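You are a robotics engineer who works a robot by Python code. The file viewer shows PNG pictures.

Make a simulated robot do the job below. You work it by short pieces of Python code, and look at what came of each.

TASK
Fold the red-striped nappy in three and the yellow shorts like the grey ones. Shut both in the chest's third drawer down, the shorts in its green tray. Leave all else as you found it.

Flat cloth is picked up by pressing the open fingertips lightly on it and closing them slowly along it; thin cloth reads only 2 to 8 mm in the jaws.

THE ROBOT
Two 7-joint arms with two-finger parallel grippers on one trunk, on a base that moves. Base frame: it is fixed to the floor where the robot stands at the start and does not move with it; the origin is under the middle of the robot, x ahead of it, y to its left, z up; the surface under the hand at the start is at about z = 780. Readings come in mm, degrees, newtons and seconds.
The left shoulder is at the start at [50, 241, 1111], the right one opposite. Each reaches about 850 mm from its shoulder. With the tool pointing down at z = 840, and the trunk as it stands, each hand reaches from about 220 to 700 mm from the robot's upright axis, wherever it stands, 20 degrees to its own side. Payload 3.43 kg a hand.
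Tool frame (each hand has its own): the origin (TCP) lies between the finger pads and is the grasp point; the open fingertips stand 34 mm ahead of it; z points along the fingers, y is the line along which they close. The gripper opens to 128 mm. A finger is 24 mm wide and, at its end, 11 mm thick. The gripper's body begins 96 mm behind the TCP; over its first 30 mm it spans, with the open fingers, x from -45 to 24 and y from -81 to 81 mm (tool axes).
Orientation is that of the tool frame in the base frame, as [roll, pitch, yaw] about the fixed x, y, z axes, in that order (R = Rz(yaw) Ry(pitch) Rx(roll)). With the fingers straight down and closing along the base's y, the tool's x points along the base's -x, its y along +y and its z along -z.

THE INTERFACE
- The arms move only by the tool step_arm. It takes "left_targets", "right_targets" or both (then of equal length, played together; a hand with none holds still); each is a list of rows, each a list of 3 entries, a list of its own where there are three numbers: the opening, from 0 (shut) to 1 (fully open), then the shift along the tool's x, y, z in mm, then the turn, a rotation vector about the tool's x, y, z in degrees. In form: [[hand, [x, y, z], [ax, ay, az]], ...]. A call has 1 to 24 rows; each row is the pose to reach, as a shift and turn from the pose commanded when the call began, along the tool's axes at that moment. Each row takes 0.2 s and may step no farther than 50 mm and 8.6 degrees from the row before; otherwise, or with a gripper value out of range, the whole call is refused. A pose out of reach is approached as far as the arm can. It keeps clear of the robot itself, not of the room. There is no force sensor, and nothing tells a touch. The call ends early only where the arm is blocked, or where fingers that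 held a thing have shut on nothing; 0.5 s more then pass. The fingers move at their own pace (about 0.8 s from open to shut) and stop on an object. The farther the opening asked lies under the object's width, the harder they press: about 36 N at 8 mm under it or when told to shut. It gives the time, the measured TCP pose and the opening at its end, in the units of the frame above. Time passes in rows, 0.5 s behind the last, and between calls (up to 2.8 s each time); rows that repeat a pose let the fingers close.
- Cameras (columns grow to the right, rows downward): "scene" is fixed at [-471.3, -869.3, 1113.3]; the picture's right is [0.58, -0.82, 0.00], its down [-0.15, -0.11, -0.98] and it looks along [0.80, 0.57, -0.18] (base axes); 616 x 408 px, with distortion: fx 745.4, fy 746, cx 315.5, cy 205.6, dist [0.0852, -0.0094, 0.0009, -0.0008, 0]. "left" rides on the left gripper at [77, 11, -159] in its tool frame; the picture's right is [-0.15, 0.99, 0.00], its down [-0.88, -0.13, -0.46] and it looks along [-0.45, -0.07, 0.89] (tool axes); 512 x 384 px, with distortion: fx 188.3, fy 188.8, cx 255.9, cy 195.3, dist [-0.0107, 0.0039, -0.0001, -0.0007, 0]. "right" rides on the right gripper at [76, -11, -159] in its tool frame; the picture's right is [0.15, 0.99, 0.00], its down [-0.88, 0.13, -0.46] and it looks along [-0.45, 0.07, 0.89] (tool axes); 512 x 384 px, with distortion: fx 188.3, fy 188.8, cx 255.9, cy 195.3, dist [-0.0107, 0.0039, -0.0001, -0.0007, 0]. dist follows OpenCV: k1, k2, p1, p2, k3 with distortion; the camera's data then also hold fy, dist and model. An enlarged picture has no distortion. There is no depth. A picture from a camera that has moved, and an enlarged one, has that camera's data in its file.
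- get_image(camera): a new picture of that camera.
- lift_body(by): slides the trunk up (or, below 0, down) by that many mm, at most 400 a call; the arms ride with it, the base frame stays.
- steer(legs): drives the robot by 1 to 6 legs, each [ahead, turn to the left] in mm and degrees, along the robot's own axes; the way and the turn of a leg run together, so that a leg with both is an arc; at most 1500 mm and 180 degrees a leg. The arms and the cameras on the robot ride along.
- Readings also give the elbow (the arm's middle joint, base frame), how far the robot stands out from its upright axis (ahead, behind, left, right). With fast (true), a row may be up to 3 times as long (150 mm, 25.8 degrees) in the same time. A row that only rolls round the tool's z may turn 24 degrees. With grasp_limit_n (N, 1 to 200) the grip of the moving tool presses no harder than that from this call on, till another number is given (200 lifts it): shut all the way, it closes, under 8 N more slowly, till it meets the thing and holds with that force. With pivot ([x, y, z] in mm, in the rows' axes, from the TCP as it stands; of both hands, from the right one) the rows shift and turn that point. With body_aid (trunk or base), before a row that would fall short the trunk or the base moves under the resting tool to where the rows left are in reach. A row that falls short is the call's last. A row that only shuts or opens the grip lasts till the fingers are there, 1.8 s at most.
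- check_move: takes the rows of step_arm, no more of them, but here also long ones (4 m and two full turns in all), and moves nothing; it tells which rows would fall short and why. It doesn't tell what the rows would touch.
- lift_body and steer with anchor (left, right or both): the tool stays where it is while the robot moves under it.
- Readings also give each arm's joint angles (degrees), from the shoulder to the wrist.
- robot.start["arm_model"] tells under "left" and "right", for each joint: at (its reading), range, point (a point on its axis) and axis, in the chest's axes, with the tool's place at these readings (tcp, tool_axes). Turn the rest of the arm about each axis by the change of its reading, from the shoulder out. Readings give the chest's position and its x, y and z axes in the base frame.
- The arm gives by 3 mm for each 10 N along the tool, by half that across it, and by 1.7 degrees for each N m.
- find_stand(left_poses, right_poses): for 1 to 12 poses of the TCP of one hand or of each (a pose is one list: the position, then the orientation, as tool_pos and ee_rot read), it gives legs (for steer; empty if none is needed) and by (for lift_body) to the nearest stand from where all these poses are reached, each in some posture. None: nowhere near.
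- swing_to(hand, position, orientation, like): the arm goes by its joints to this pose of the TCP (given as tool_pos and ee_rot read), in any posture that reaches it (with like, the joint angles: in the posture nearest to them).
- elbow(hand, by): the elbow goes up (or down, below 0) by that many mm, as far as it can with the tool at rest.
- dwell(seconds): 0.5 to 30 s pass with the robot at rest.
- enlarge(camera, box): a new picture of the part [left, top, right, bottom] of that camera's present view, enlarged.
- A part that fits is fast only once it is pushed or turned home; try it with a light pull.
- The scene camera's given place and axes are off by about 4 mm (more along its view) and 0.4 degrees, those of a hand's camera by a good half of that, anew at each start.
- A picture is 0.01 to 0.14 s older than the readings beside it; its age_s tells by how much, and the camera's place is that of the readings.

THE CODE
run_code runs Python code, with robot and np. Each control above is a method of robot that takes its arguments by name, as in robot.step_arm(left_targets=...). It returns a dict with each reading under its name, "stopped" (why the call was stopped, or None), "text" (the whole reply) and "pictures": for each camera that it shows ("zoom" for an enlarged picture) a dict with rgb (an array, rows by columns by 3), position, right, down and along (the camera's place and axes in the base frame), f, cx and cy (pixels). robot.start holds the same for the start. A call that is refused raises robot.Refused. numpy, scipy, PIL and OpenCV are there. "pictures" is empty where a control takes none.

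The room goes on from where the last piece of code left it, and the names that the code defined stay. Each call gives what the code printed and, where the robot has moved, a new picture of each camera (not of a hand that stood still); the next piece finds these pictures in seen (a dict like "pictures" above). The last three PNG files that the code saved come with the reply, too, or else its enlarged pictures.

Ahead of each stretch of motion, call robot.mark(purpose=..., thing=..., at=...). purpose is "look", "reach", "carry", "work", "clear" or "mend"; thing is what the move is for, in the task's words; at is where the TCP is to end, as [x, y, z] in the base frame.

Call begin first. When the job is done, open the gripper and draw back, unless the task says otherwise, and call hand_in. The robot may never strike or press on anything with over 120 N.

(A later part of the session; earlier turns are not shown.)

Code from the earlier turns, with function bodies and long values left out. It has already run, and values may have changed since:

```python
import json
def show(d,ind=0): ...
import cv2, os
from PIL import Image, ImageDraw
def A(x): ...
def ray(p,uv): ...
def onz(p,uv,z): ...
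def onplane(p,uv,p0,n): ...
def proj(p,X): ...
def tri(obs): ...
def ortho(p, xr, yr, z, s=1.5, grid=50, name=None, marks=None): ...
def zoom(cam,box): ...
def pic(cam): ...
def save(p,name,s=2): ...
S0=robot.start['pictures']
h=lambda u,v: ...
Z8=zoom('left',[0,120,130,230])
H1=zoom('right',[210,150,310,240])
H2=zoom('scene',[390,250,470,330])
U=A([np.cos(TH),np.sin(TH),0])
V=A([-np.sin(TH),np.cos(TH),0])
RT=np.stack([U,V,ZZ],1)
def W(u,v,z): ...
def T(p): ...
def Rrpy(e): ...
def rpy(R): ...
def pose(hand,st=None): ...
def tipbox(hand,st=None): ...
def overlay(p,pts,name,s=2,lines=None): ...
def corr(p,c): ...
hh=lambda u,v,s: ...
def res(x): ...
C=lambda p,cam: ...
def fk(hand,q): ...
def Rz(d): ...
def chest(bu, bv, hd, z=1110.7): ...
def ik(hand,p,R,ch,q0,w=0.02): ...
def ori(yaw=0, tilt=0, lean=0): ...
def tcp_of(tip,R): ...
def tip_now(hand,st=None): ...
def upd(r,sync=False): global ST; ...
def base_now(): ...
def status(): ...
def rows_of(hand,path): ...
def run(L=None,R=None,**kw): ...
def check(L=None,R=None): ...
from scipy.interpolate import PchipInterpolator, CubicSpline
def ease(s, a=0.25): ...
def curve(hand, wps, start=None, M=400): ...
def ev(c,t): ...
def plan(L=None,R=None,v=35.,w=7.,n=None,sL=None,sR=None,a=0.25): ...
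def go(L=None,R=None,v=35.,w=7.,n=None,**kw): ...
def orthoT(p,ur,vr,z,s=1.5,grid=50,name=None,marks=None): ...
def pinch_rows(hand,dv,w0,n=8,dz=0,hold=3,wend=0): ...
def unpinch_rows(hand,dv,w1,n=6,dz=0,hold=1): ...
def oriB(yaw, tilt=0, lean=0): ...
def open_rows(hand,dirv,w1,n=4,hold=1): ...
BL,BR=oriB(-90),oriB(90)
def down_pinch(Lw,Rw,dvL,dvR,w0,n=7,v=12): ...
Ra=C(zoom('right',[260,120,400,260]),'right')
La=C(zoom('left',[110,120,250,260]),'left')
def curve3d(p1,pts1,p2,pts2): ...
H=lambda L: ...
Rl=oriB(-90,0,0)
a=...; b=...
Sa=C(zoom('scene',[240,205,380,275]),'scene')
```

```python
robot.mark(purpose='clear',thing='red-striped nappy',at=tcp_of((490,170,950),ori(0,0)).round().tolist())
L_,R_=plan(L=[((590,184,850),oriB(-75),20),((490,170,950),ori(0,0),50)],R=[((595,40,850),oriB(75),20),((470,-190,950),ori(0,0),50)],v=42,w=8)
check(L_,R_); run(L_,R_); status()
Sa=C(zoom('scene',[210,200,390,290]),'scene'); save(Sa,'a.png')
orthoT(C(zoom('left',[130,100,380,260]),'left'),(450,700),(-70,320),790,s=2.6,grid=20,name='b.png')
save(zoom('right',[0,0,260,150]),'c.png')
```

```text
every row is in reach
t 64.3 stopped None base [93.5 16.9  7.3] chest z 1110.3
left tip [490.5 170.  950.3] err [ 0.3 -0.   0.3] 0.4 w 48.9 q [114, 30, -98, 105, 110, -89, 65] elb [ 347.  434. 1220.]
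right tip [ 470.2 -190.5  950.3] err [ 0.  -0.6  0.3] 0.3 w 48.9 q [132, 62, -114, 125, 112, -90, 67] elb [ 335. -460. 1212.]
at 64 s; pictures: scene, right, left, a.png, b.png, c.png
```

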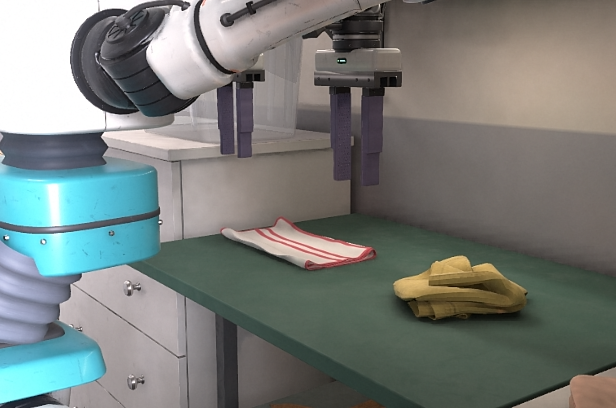

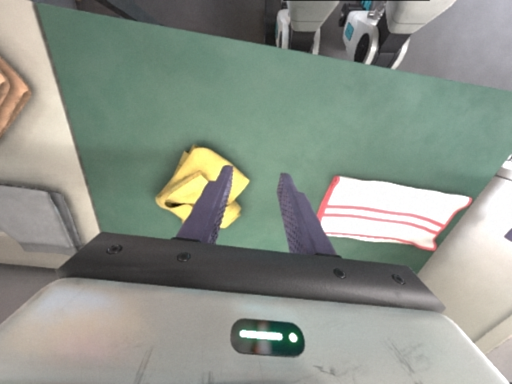

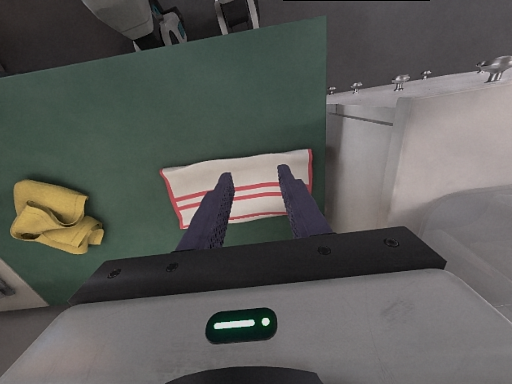

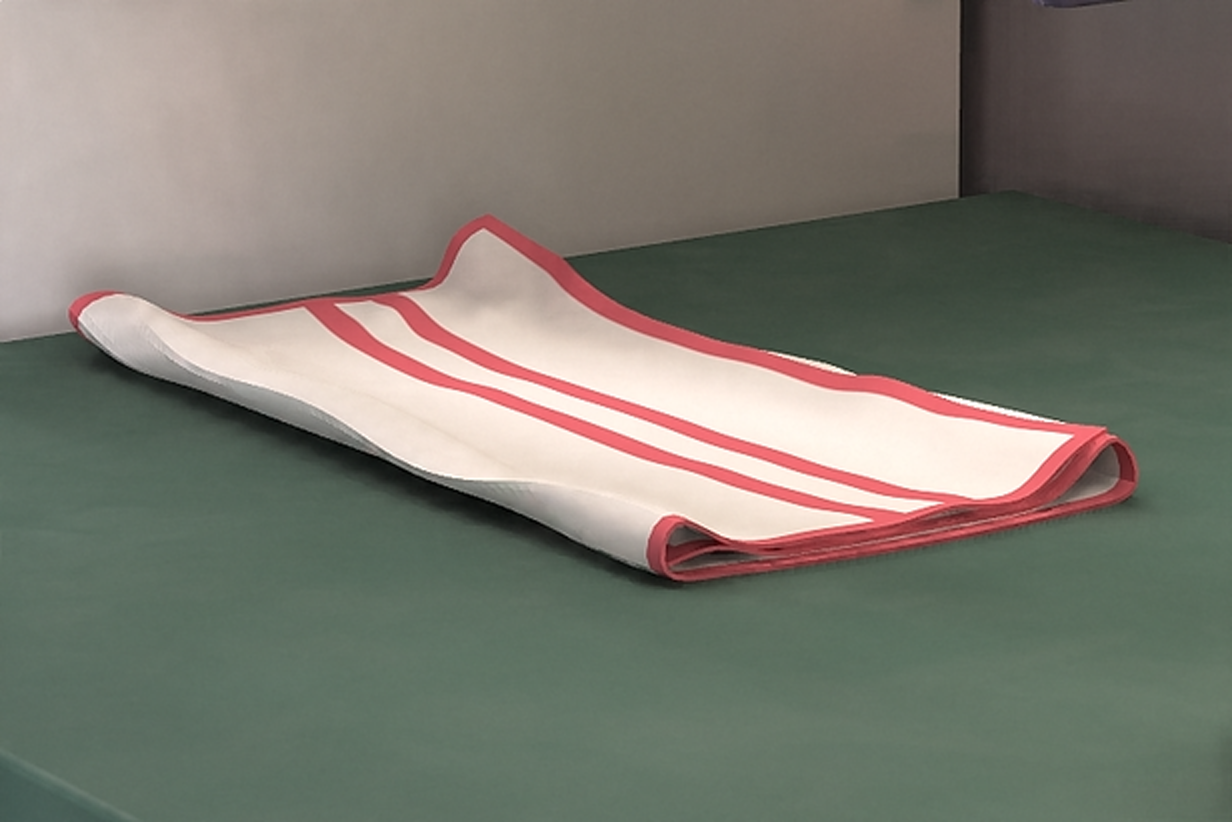

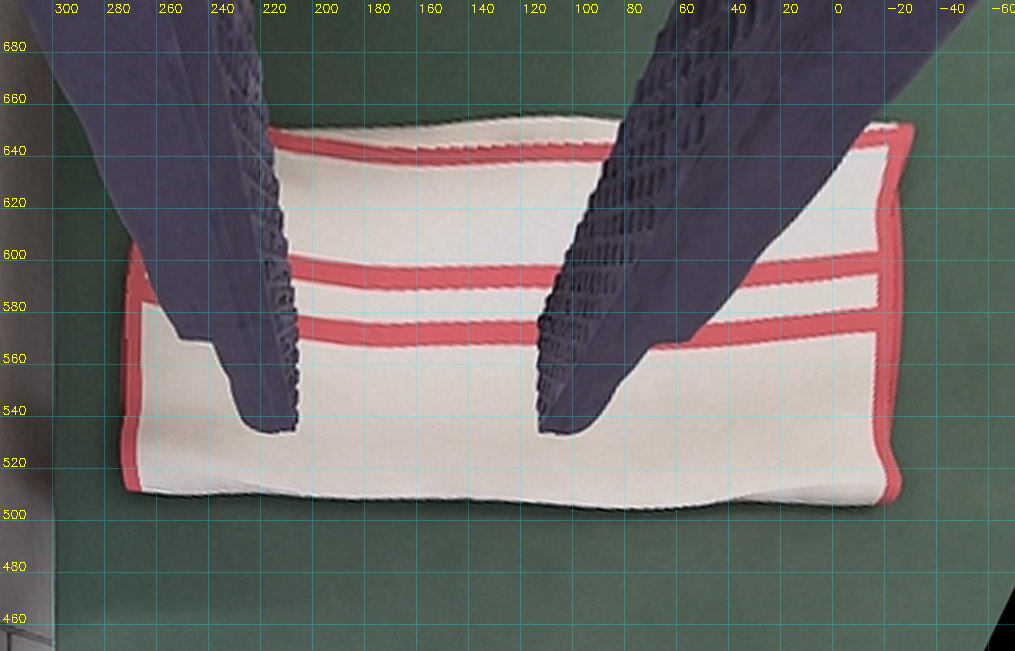

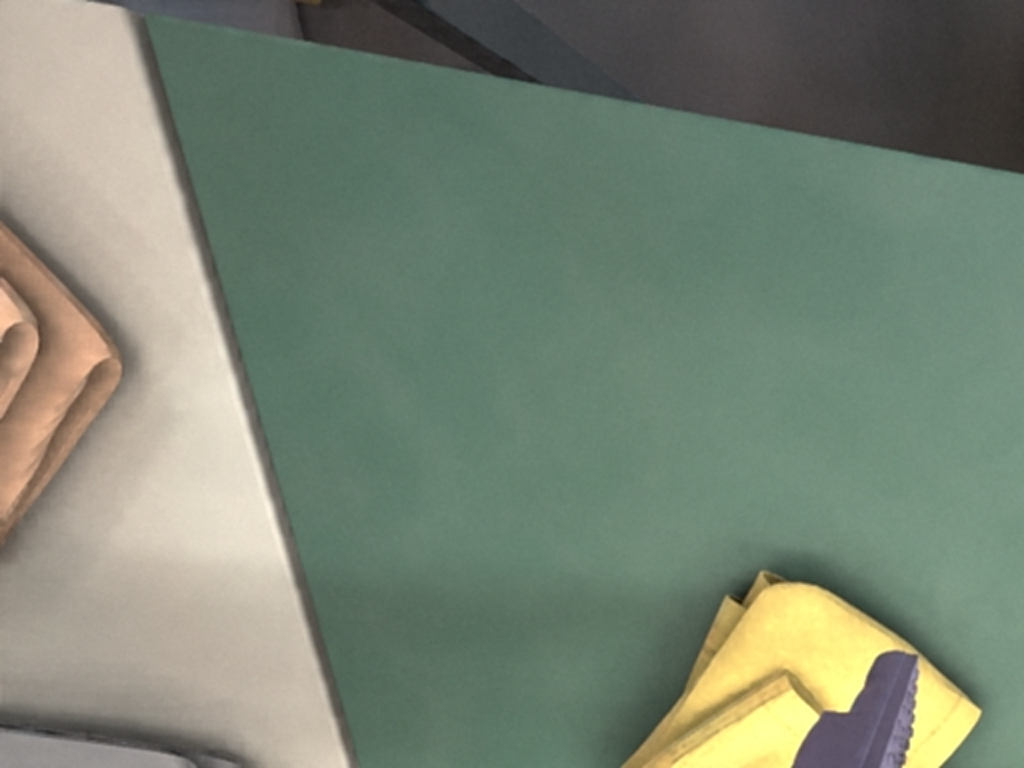

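```python
print(sorted(os.listdir('.'))[:40])
Gy=C(zoom('right',[0,170,110,260]),'right'); save(Gy,'a.png')
save(zoom('scene',[300,360,616,408]),'b.png')
save(zoom('left',[0,160,120,270]),'c.png')
```

```text
['.link', '.mark', '.new', '.shown', 'a.png', 'b.png', 'c.png', 'now.json', 'oL.png', 'oR.png', 'pics', 'printed.txt', 's.png']
at 64 s; pictures: a.png, b.png, c.png
```

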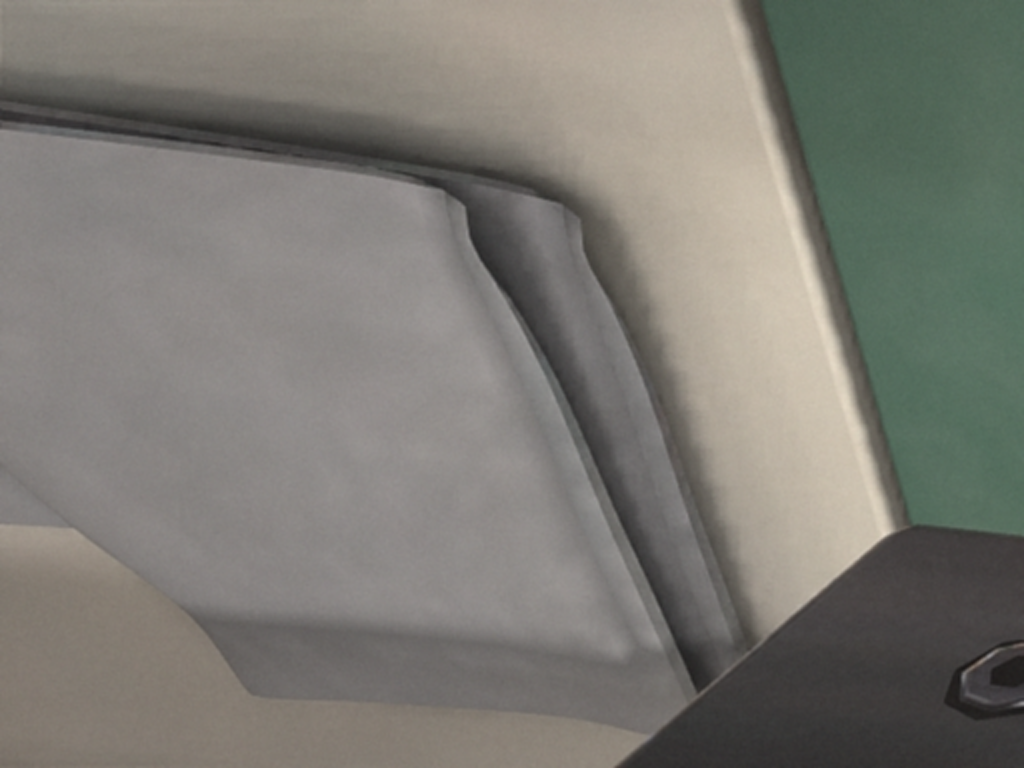

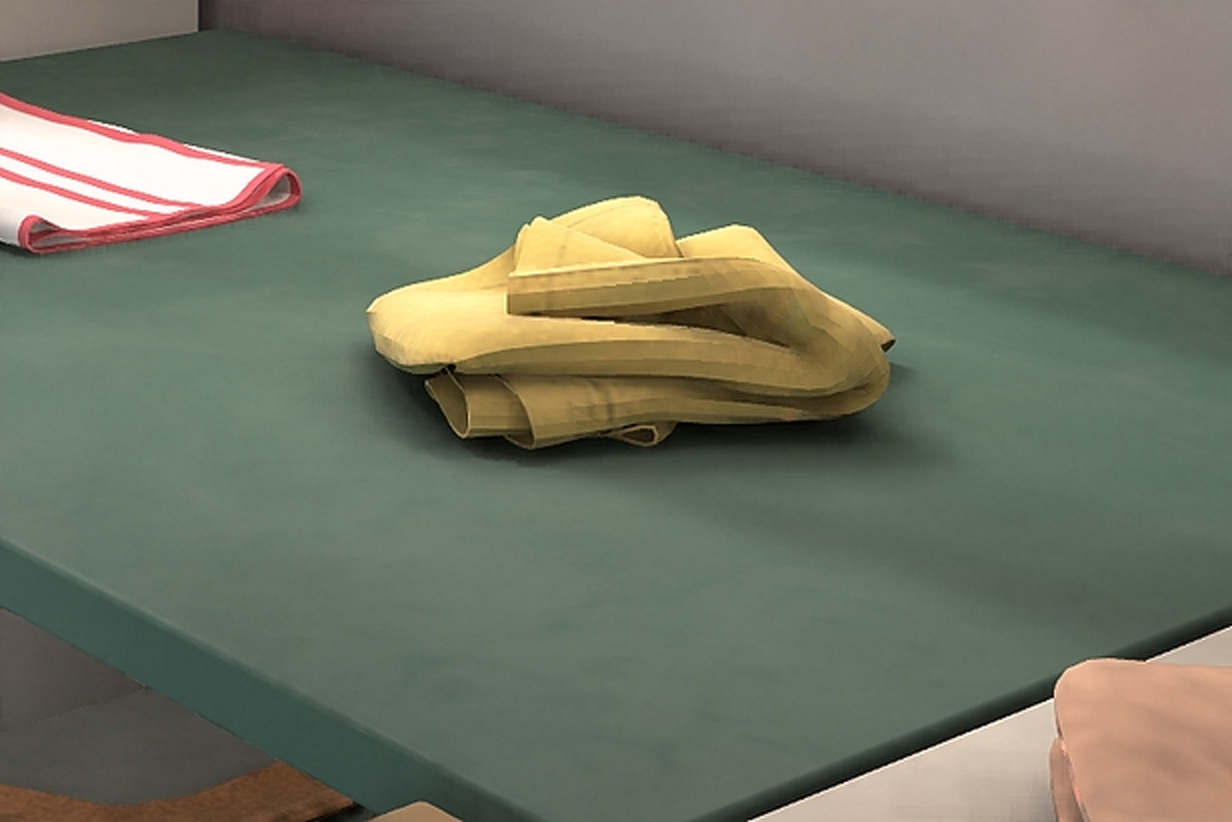

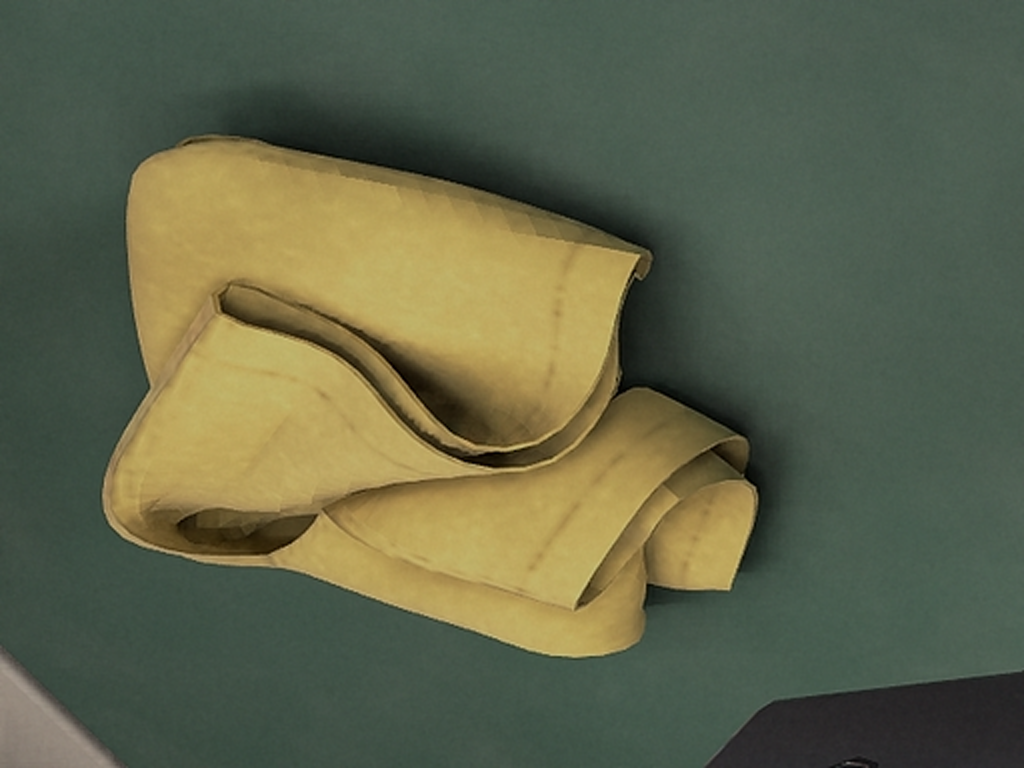

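```python
fs=sorted(os.listdir('pics')); print([f for f in fs if 'right' in f][:6])
f=[f for f in fs if 'right' in f][1]
im=Image.open('pics/'+f); print(f,im.info)
save(np.array(im.convert('RGB'))[:70,130:330],'a.png',6)
Sw=C(zoom('scene',[370,380,440,408]),'scene'); save(Sw,'b.png',1)
Rw=C(zoom('right',[0,0,120,50]),'right'); save(Rw,'c.png',2)
```

```text
['000_right.json', '000_right.png', '001_right.json', '001_right.png', '026_right.json', '026_right.png']
000_right.png {}
at 64 s; pictures: a.png, b.png, c.png
```

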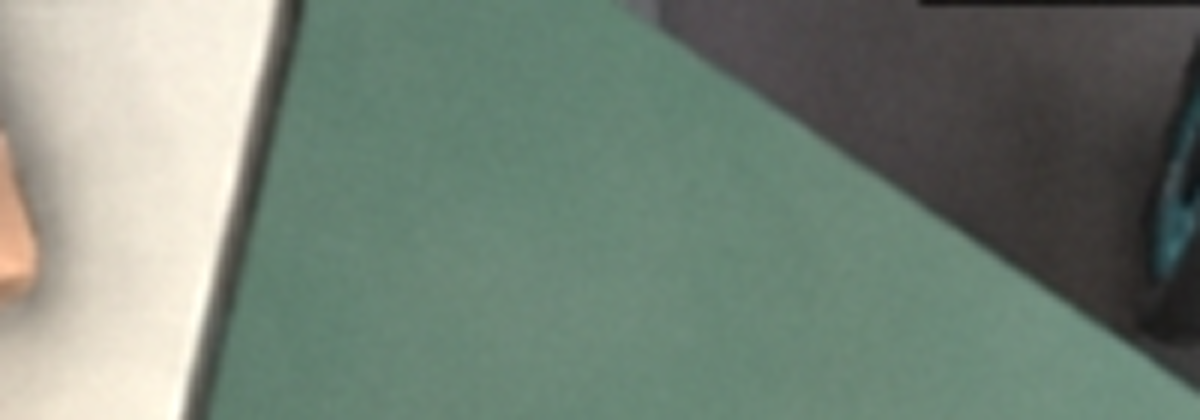

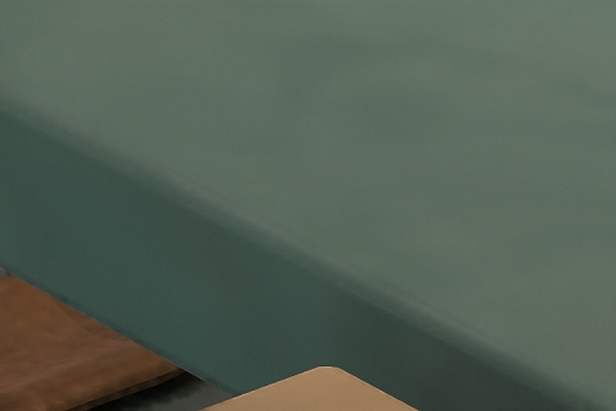

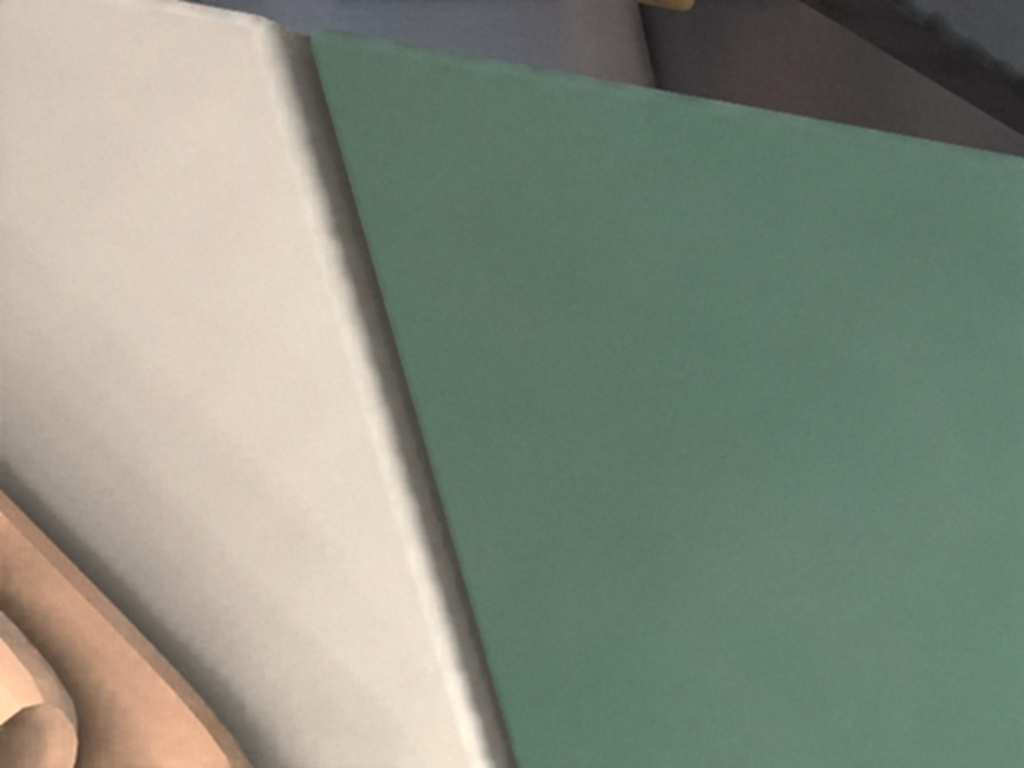

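```python
def loadpic(n):
    d=json.load(open('pics/'+n+'.json')); d=dict(d); d['rgb']=np.array(Image.open('pics/'+n+'.png').convert('RGB')); return d
P26=loadpic('026_right'); print({k:v for k,v in P26.items() if k!='rgb'})
save(P26['rgb'][:70,130:330],'a.png',6)
try:
    X,e=tri([(C(P26,'right'),(246,23)),(Sw,(327,365))]); print(T(X),e)
    X,e=tri([(C(P26,'right'),(246,23)),(Rw,h(692,8))]); print(T(X),e)
except Exception as ex: print(ex)
```

```text
{'position': [239.5, -538.8, 1148.2], 'right': [0.0478, 0.9989, 0.0013], 'down': [0.8892, -0.0432, 0.4554], 'along': [0.4549, -0.0206, -0.8903], 'f': 188.3, 'cx': 255.9, 'cy': 195.3, 'fy': 188.8, 'dist': [-0.0107, 0.0039, -0.0001, -0.0007, 0], 'model': 'radial', 'age_s': 0.131}
[ 306.32424721 -472.8850291   779.08248548] [0. 0.]
[ 302.66151171 -474.84347191  761.36504775] [0.8 0.8]
at 64 s; pictures: a.png
```

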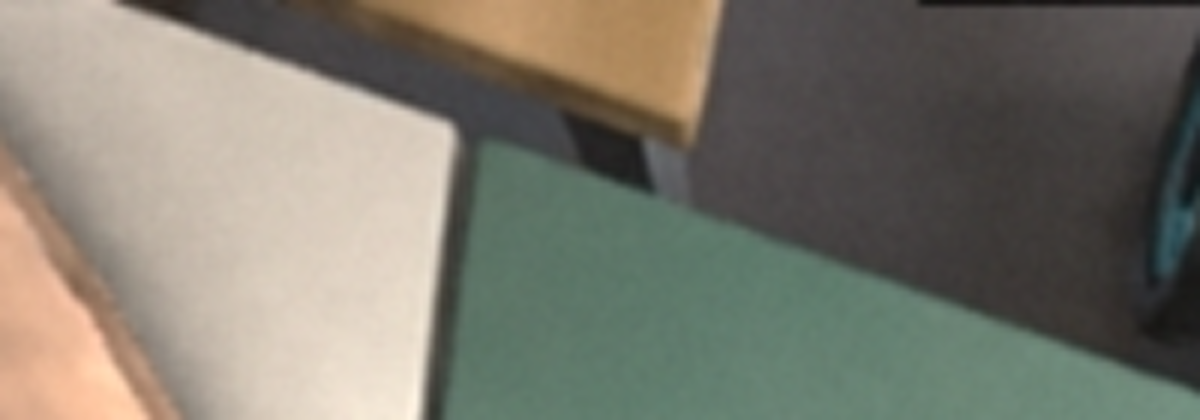

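```python
Sb=C(zoom('scene',[300,0,616,140]),'scene'); save(Sb,'a.png')
P=loadpic([f[:-4] for f in sorted(os.listdir('pics')) if f.endswith('scene.png')][-8]); Pc=C(P,'scene'); save(P['rgb'][:140,280:480],'b.png',5)
print(T(onplane(Pc,[(378,100),(378,0),(374,85)],W(885,0,0),U)).round(0))
H1c,H2c,Z8c=C(H1,'right'),C(H2,'scene'),C(Z8,'left')
for nm,o in dict(loopA=[(H1c,hh(627,58,2.4)),(H2c,h(668,705))],loopB=[(H1c,hh(738,33,2.4)),(H2c,h(490,683))],tear=[(H1c,hh(455,188,2.4)),(H2c,h(985,700))],
   P4=[(H1c,hh(866,795,2.4)),(Z8c,h(716,655))],P3=[(H1c,hh(648,872,2.4)),(Z8c,h(588,641))],P2=[(H1c,hh(1080,505,2.4)),(Z8c,h(778,341))]).items():
    X,e=tri(o); print(nm,T(X).round(0),e)
orthoT(H1c,(450,720),(-420,-150),795,s=3.6,grid=20,name='c.png')
```

```text
[[ 885.  246. 1036.]
 [ 885.  251. 1241.]
 [ 885.  260. 1068.]]
loopA [ 500. -318.  788.] [0.2 0.2]
loopB [ 485. -302.  789.] [0.8 0.8]
tear [ 538. -336.  786.] [0.2 0.2]
P4 [ 622. -203.  824.] [14.7 14.7]
P3 [ 639. -242.  830.] [0.5 0.5]
P2 [ 539. -192.  794.] [0.1 0.1]
at 64 s; pictures: a.png, b.png, c.png
```

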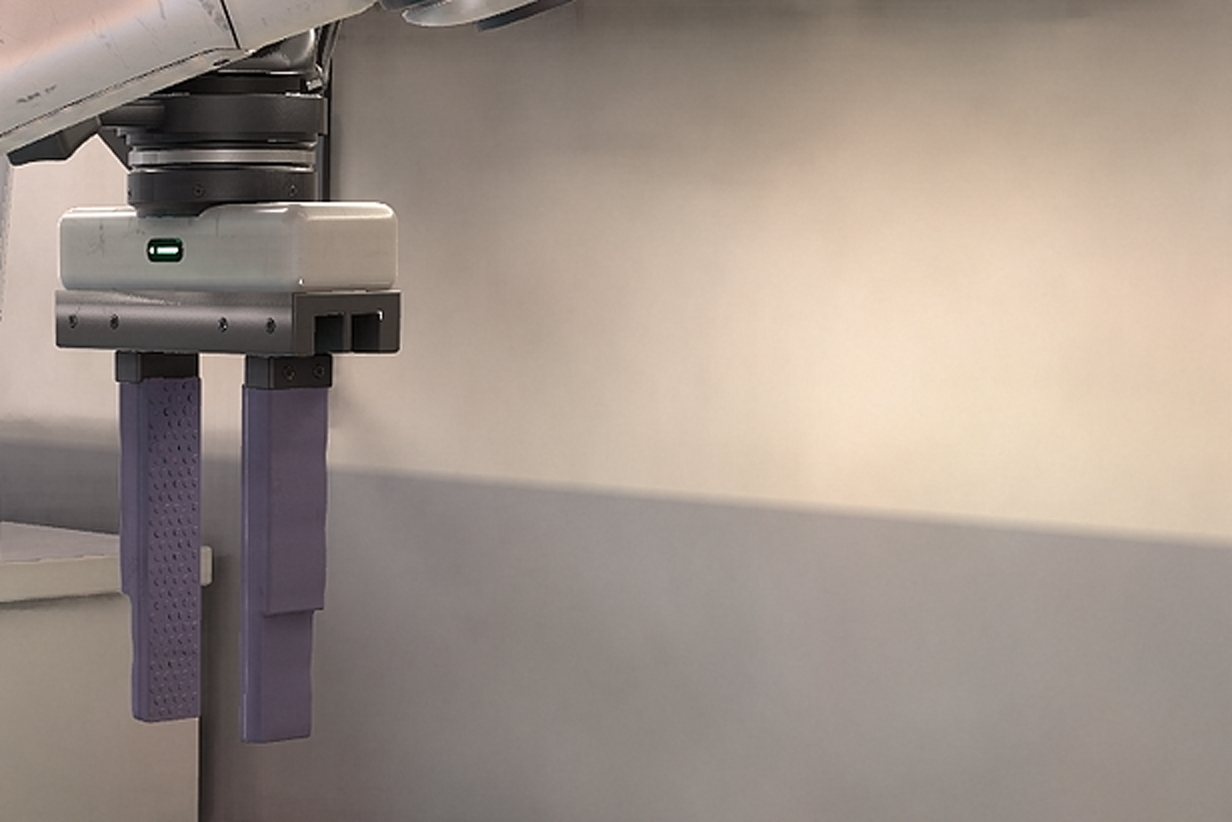

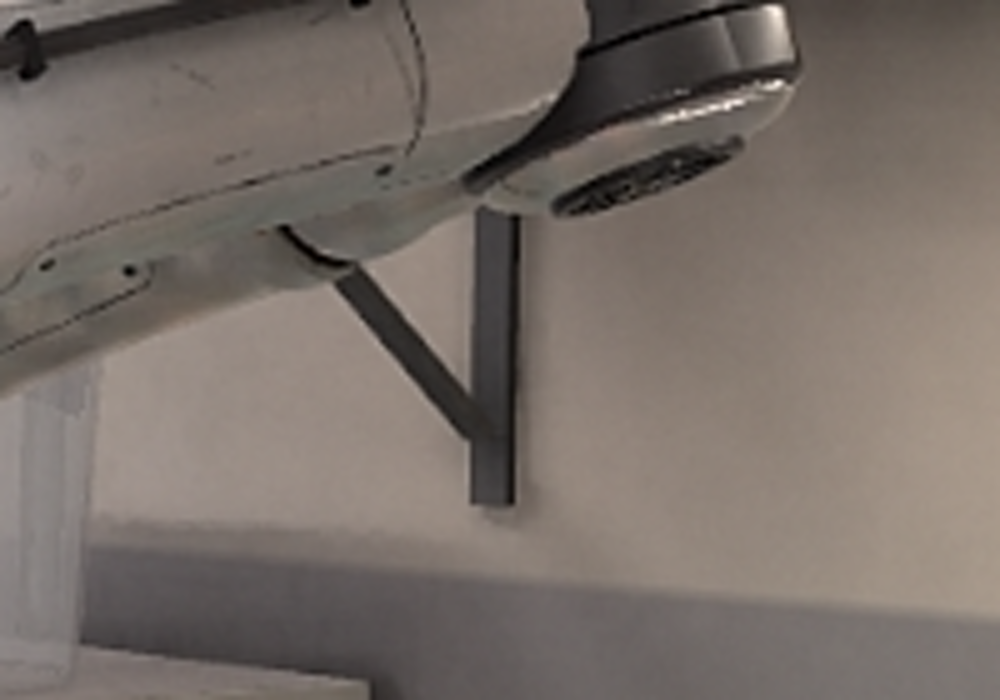

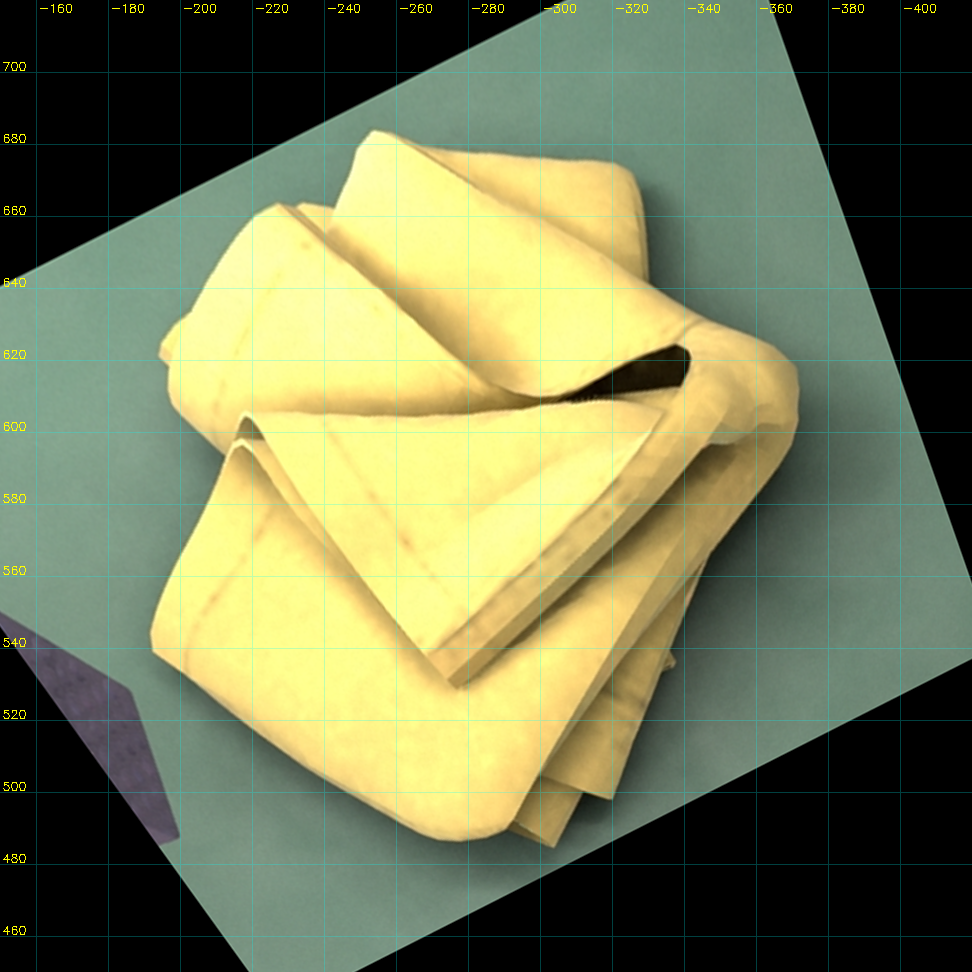

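```python
Hl=C(zoom('left',[0,160,120,270]),'left')
for nm,o in dict(P4=[(Hl,h(732,590)),(Z8c,h(716,655))],f1=[(Hl,h(746,443)),(Z8c,h(791,524))],f2=[(Hl,h(757,492)),(Z8c,h(787,570))],P3=[(Hl,h(578,608)),(Z8c,h(588,641))],P2=[(Hl,h(640,252)),(Z8c,h(778,341))],P1=[(Hl,h(218,300)),(Z8c,h(355,272))]).items():
    X,e=tri(o); print(nm,T(X).round(0),e)
save(zoom('left',[55,200,115,265]),'a.png')
save(zoom('right',[150,135,260,235]),'b.png')
print(T(onplane(Pc,[(305,0),(348,55)],W(0,250,0),V)).round(0))
```

```text
P4 [ 662. -230.  799.] [0. 0.]
f1 [ 610. -203.  789.] [0.7 0.7]
f2 [ 625. -203.  795.] [1. 1.]
P3 [ 636. -239.  833.] [0.2 0.2]
P2 [ 537. -188.  800.] [0.1 0.1]
P1 [ 522. -277.  830.] [0.1 0.1]
[[ 698.  250. 1232.]
 [ 806.  250. 1129.]]
at 64 s; pictures: a.png, b.png
```

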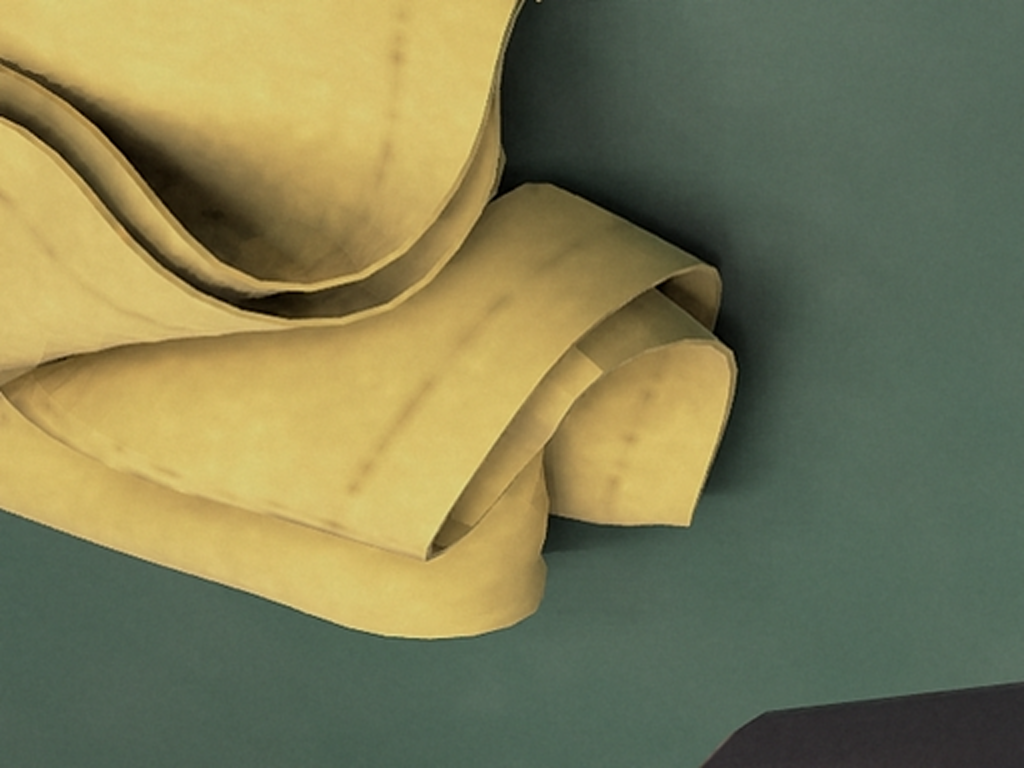

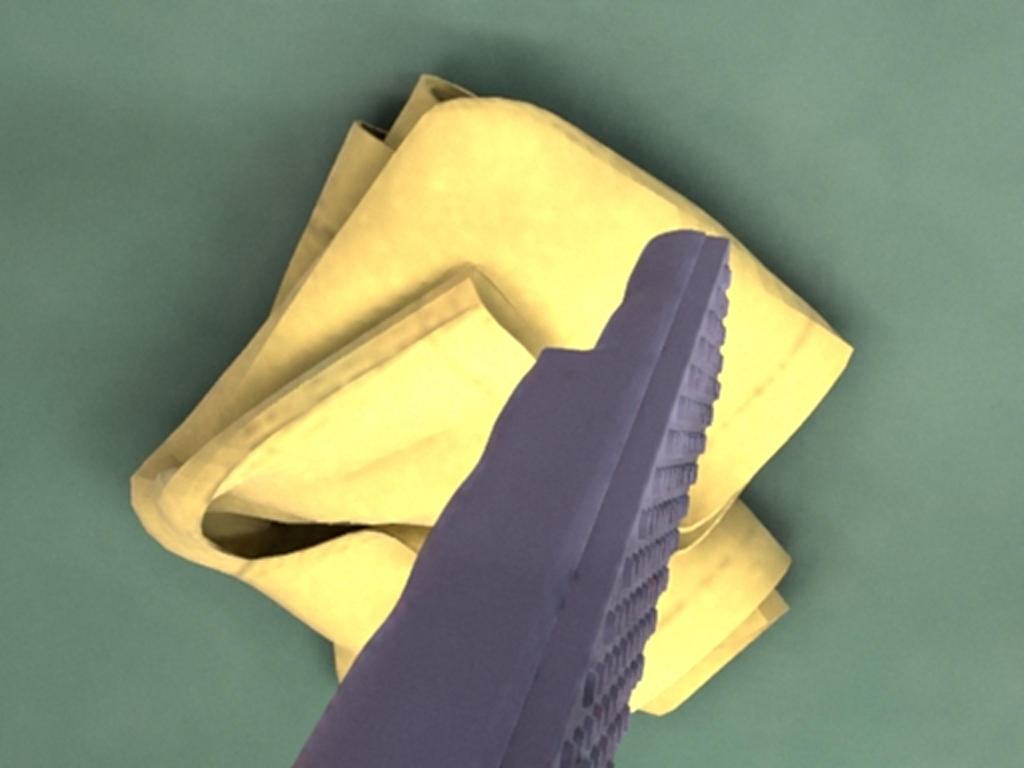

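```python
from scipy.optimize import minimize
def simlegs(b,legs,n=12):
    u,v,hd=b; out=[(u,v,hd)]
    for d,t in legs:
        for i in range(n):
            m=np.radians(hd+t/n/2); u+=d/n*np.cos(m); v+=d/n*np.sin(m); hd+=t/n; out.append((u,v,hd))
    return A(out)
def foot(P,pts):
    c,s=np.cos(np.radians(P[:,2]))[:,None],np.sin(np.radians(P[:,2]))[:,None]; pts=A(pts)
    return P[:,:1]+c*pts[:,0]-s*pts[:,1],P[:,1:2]+s*pts[:,0]+c*pts[:,1]
print('wheel',T(onz(C(S0['right'],'right'),[(325,55),(337,5)],100))@RT.T)
FP=[(230,130),(230,-130),(110,260),(110,-260),(-110,260),(-110,-260),(-280,100),(-280,-100)]
def findlegs(goal,x0,cons,wt=3.):
    b=base_now()
    f=lambda x:np.sum(np.sqrt(x[0::2]**2+(wt*x[1::2])**2+1))
    eq=lambda x:simlegs(b,x.reshape(-1,2))[-1]-A(goal)
    s=minimize(f,np.ravel(x0).astype(float),constraints=[dict(type='eq',fun=eq),dict(type='ineq',fun=lambda x:cons(simlegs(b,x.reshape(-1,2))))],method='SLSQP',options=dict(maxiter=500))
    return s.x.reshape(-1,2).round(1),s.success
def cons(P):
    fu,fv=foot(P,FP); return np.r_[(345-fu).ravel(),(fv+450).ravel(),P[:,2]+48,16-P[:,2]]
legs,ok=findlegs((80,-145,-9),[[-220,8],[60,-60],[190,35]],cons); print(legs,ok); print(simlegs(base_now(),legs)[::6].round(0))
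```

```text
wheel [[  55.90734206 -199.18344252  100.        ]
 [-113.8607589  -201.51241059  100.        ]]
[[-249.3    8.7]
 [  57.8  -64. ]
 [ 206.1   39. ]] True
[[  94.   17.    7.]
 [ -29.   -4.   12.]
 [-150.  -33.   16.]
 [-122.  -33.  -16.]
 [ -98.  -49.  -48.]
 [ -17. -112.  -29.]
 [  80. -145.   -9.]]
at 64 s; pictures: none, as the robot has not moved
```

```python
robot.mark(purpose='reach',thing='yellow shorts',at=W(545,-204,817).round().tolist())
r=robot.steer(legs=[[-249,8.7],[58,-64],[206,39]]); upd(r,True); status()
```

```text
t 71.1 stopped None base [  75.  -151.   -11.6] chest z 1110.3
left tip [ 499.  -133.8  949.4] err [0. 0. 0.] 0.0 w 48.9 q [114, 30, -98, 104, 111, -89, 65] elb [ 450.  162. 1219.]
right tip [ 363.7 -467.6  949.9] err [0. 0. 0.] 0.0 w 48.9 q [131, 62, -114, 125, 113, -90, 67] elb [ 150. -679. 1212.]
at 71 s; pictures: scene, right, left
```

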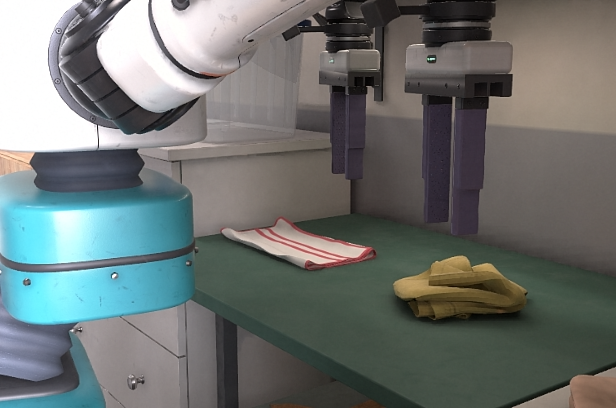

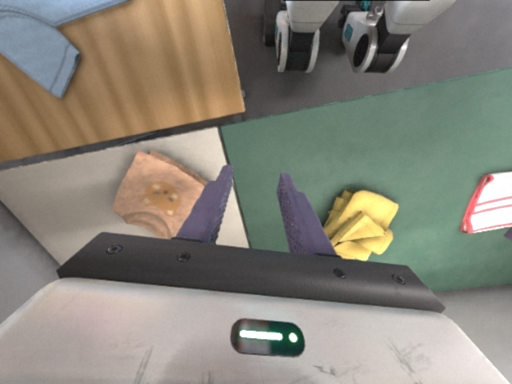

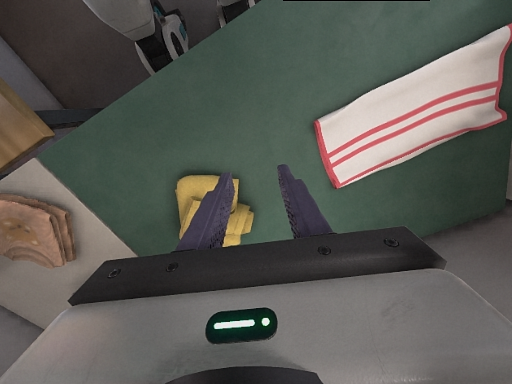

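```python
KP=[W(537,-188,800),W(522,-277,830),W(636,-239,833),W(500,-318,788),W(485,-302,789),W(538,-336,786),W(662,-230,799)]
Hr=C(zoom('right',[310,180,410,270]),'right'); overlay(Hr,KP,'a.png')
Hl=C(zoom('left',[165,160,275,250]),'left'); overlay(Hl,KP,'b.png')
overlay(C(pic('right'),'right'),[W(321,v,780) for v in(-520,-300,0)]+[W(306,-473,779),W(506,-22,790),W(652,-26,790)],'c.png')
```

```text
at 71 s; pictures: a.png, b.png, c.png
```

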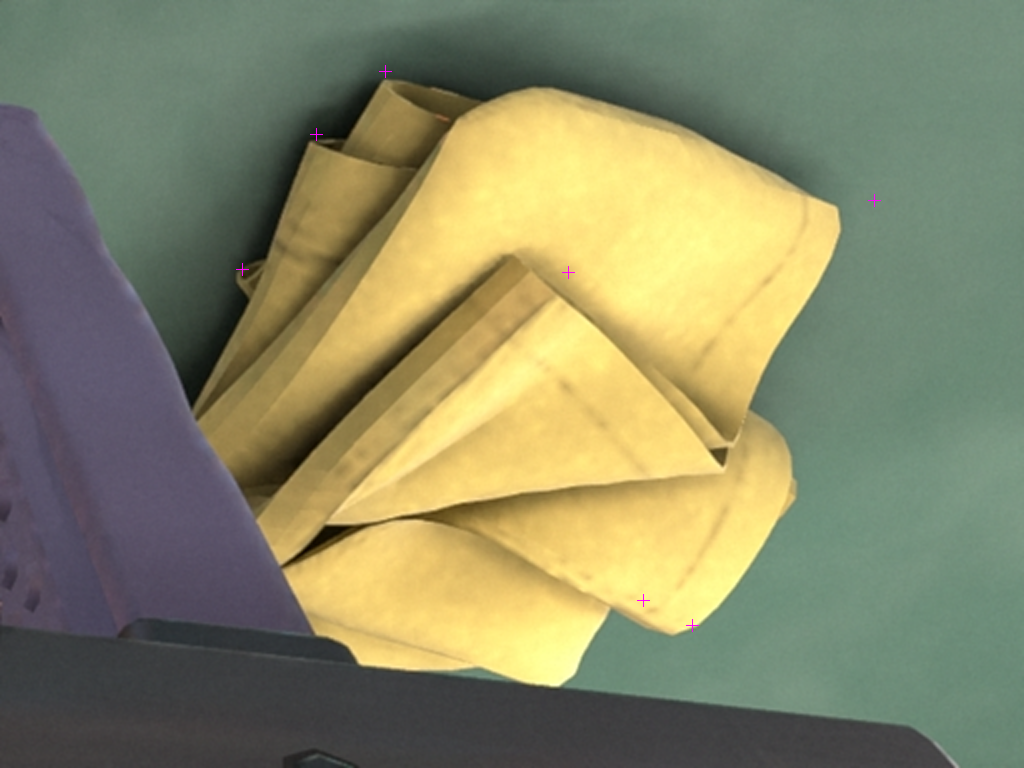

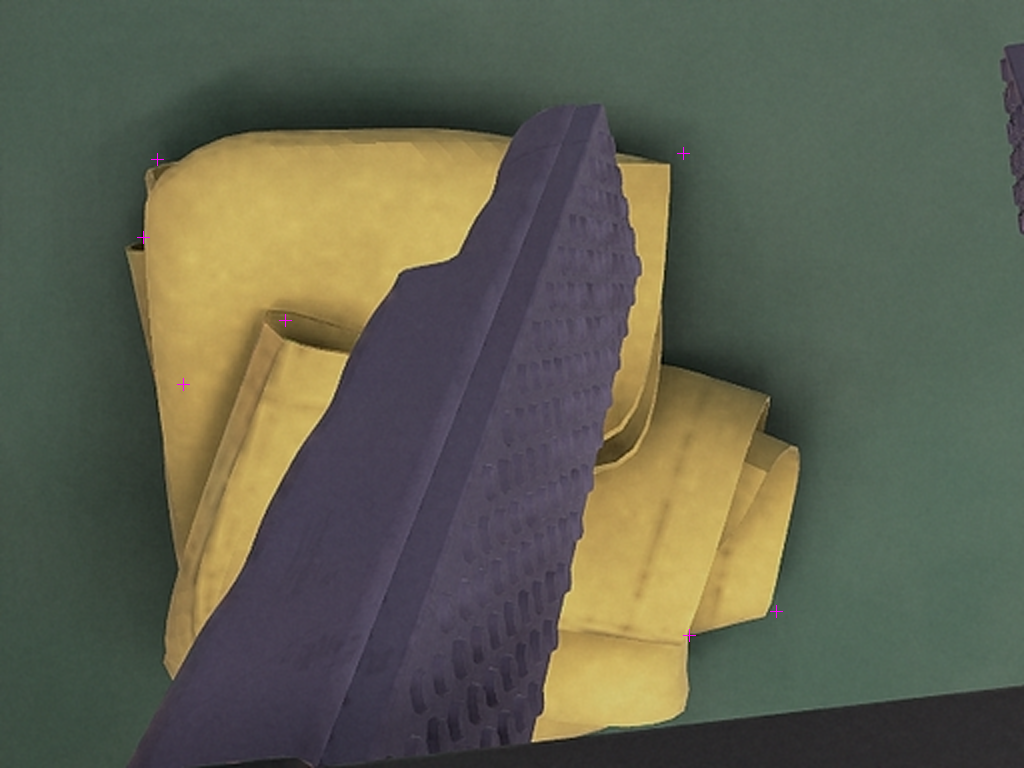

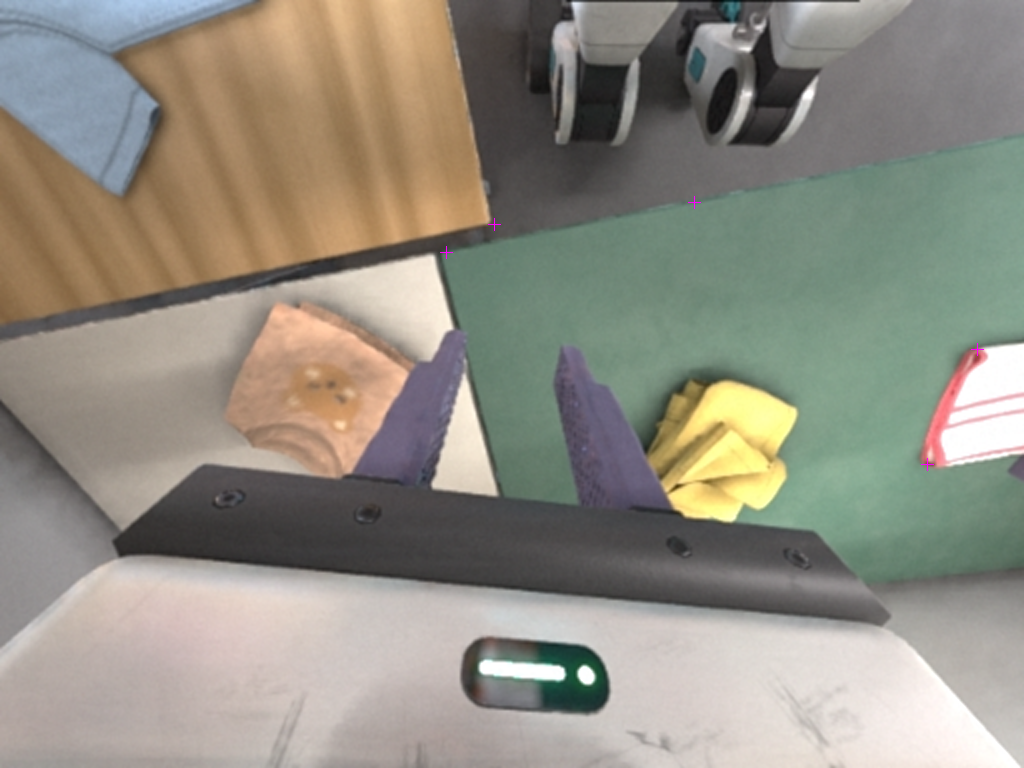

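```python
RP=oriB(-73)
L_,R_=plan(L=[((535,-190,900),oriB(-50),60),((548,-211,835),RP,60)],R=[((500,-590,940),ori(-15,14),100),((625,-690,915),ori(-5,25),128)],v=40,w=8)
check(L_,R_)
robot.mark(purpose='reach',thing='yellow shorts, hem corner (right hand views the grey ones on the way)',at=tcp_of((548,-211,782),RP).round().tolist())
run(L_,R_); status()
Gr=C(zoom('right',[170,70,350,215]),'right'); save(Gr,'a.png')
orthoT(Gr,(580,830),(-810,-530),805,s=3.5,grid=20,name='b.png')
orthoT(C(zoom('left',[170,90,350,230]),'left'),(470,640),(-280,-130),795,s=5,grid=10,name='c.png')
```

```text
every row is in reach
t 73.9 stopped None base [  75.2 -151.1  -11.6] chest z 1110.2
left tip [ 548.1 -211.   835.4] err [ 0.2 -0.2  0.4] 0.3 w 60.1 q [97, 15, -101, 85, 98, -82, 8] elb [ 480.   78. 1145.]
right tip [ 625.3 -689.9  915. ] err [0.4 0.2 0.1] 0.3 w 127.9 q [110, 54, -114, 70, 100, -63, 7] elb [ 212. -668. 1169.]
at 74 s; pictures: scene, right, left, a.png, b.png, c.png
```

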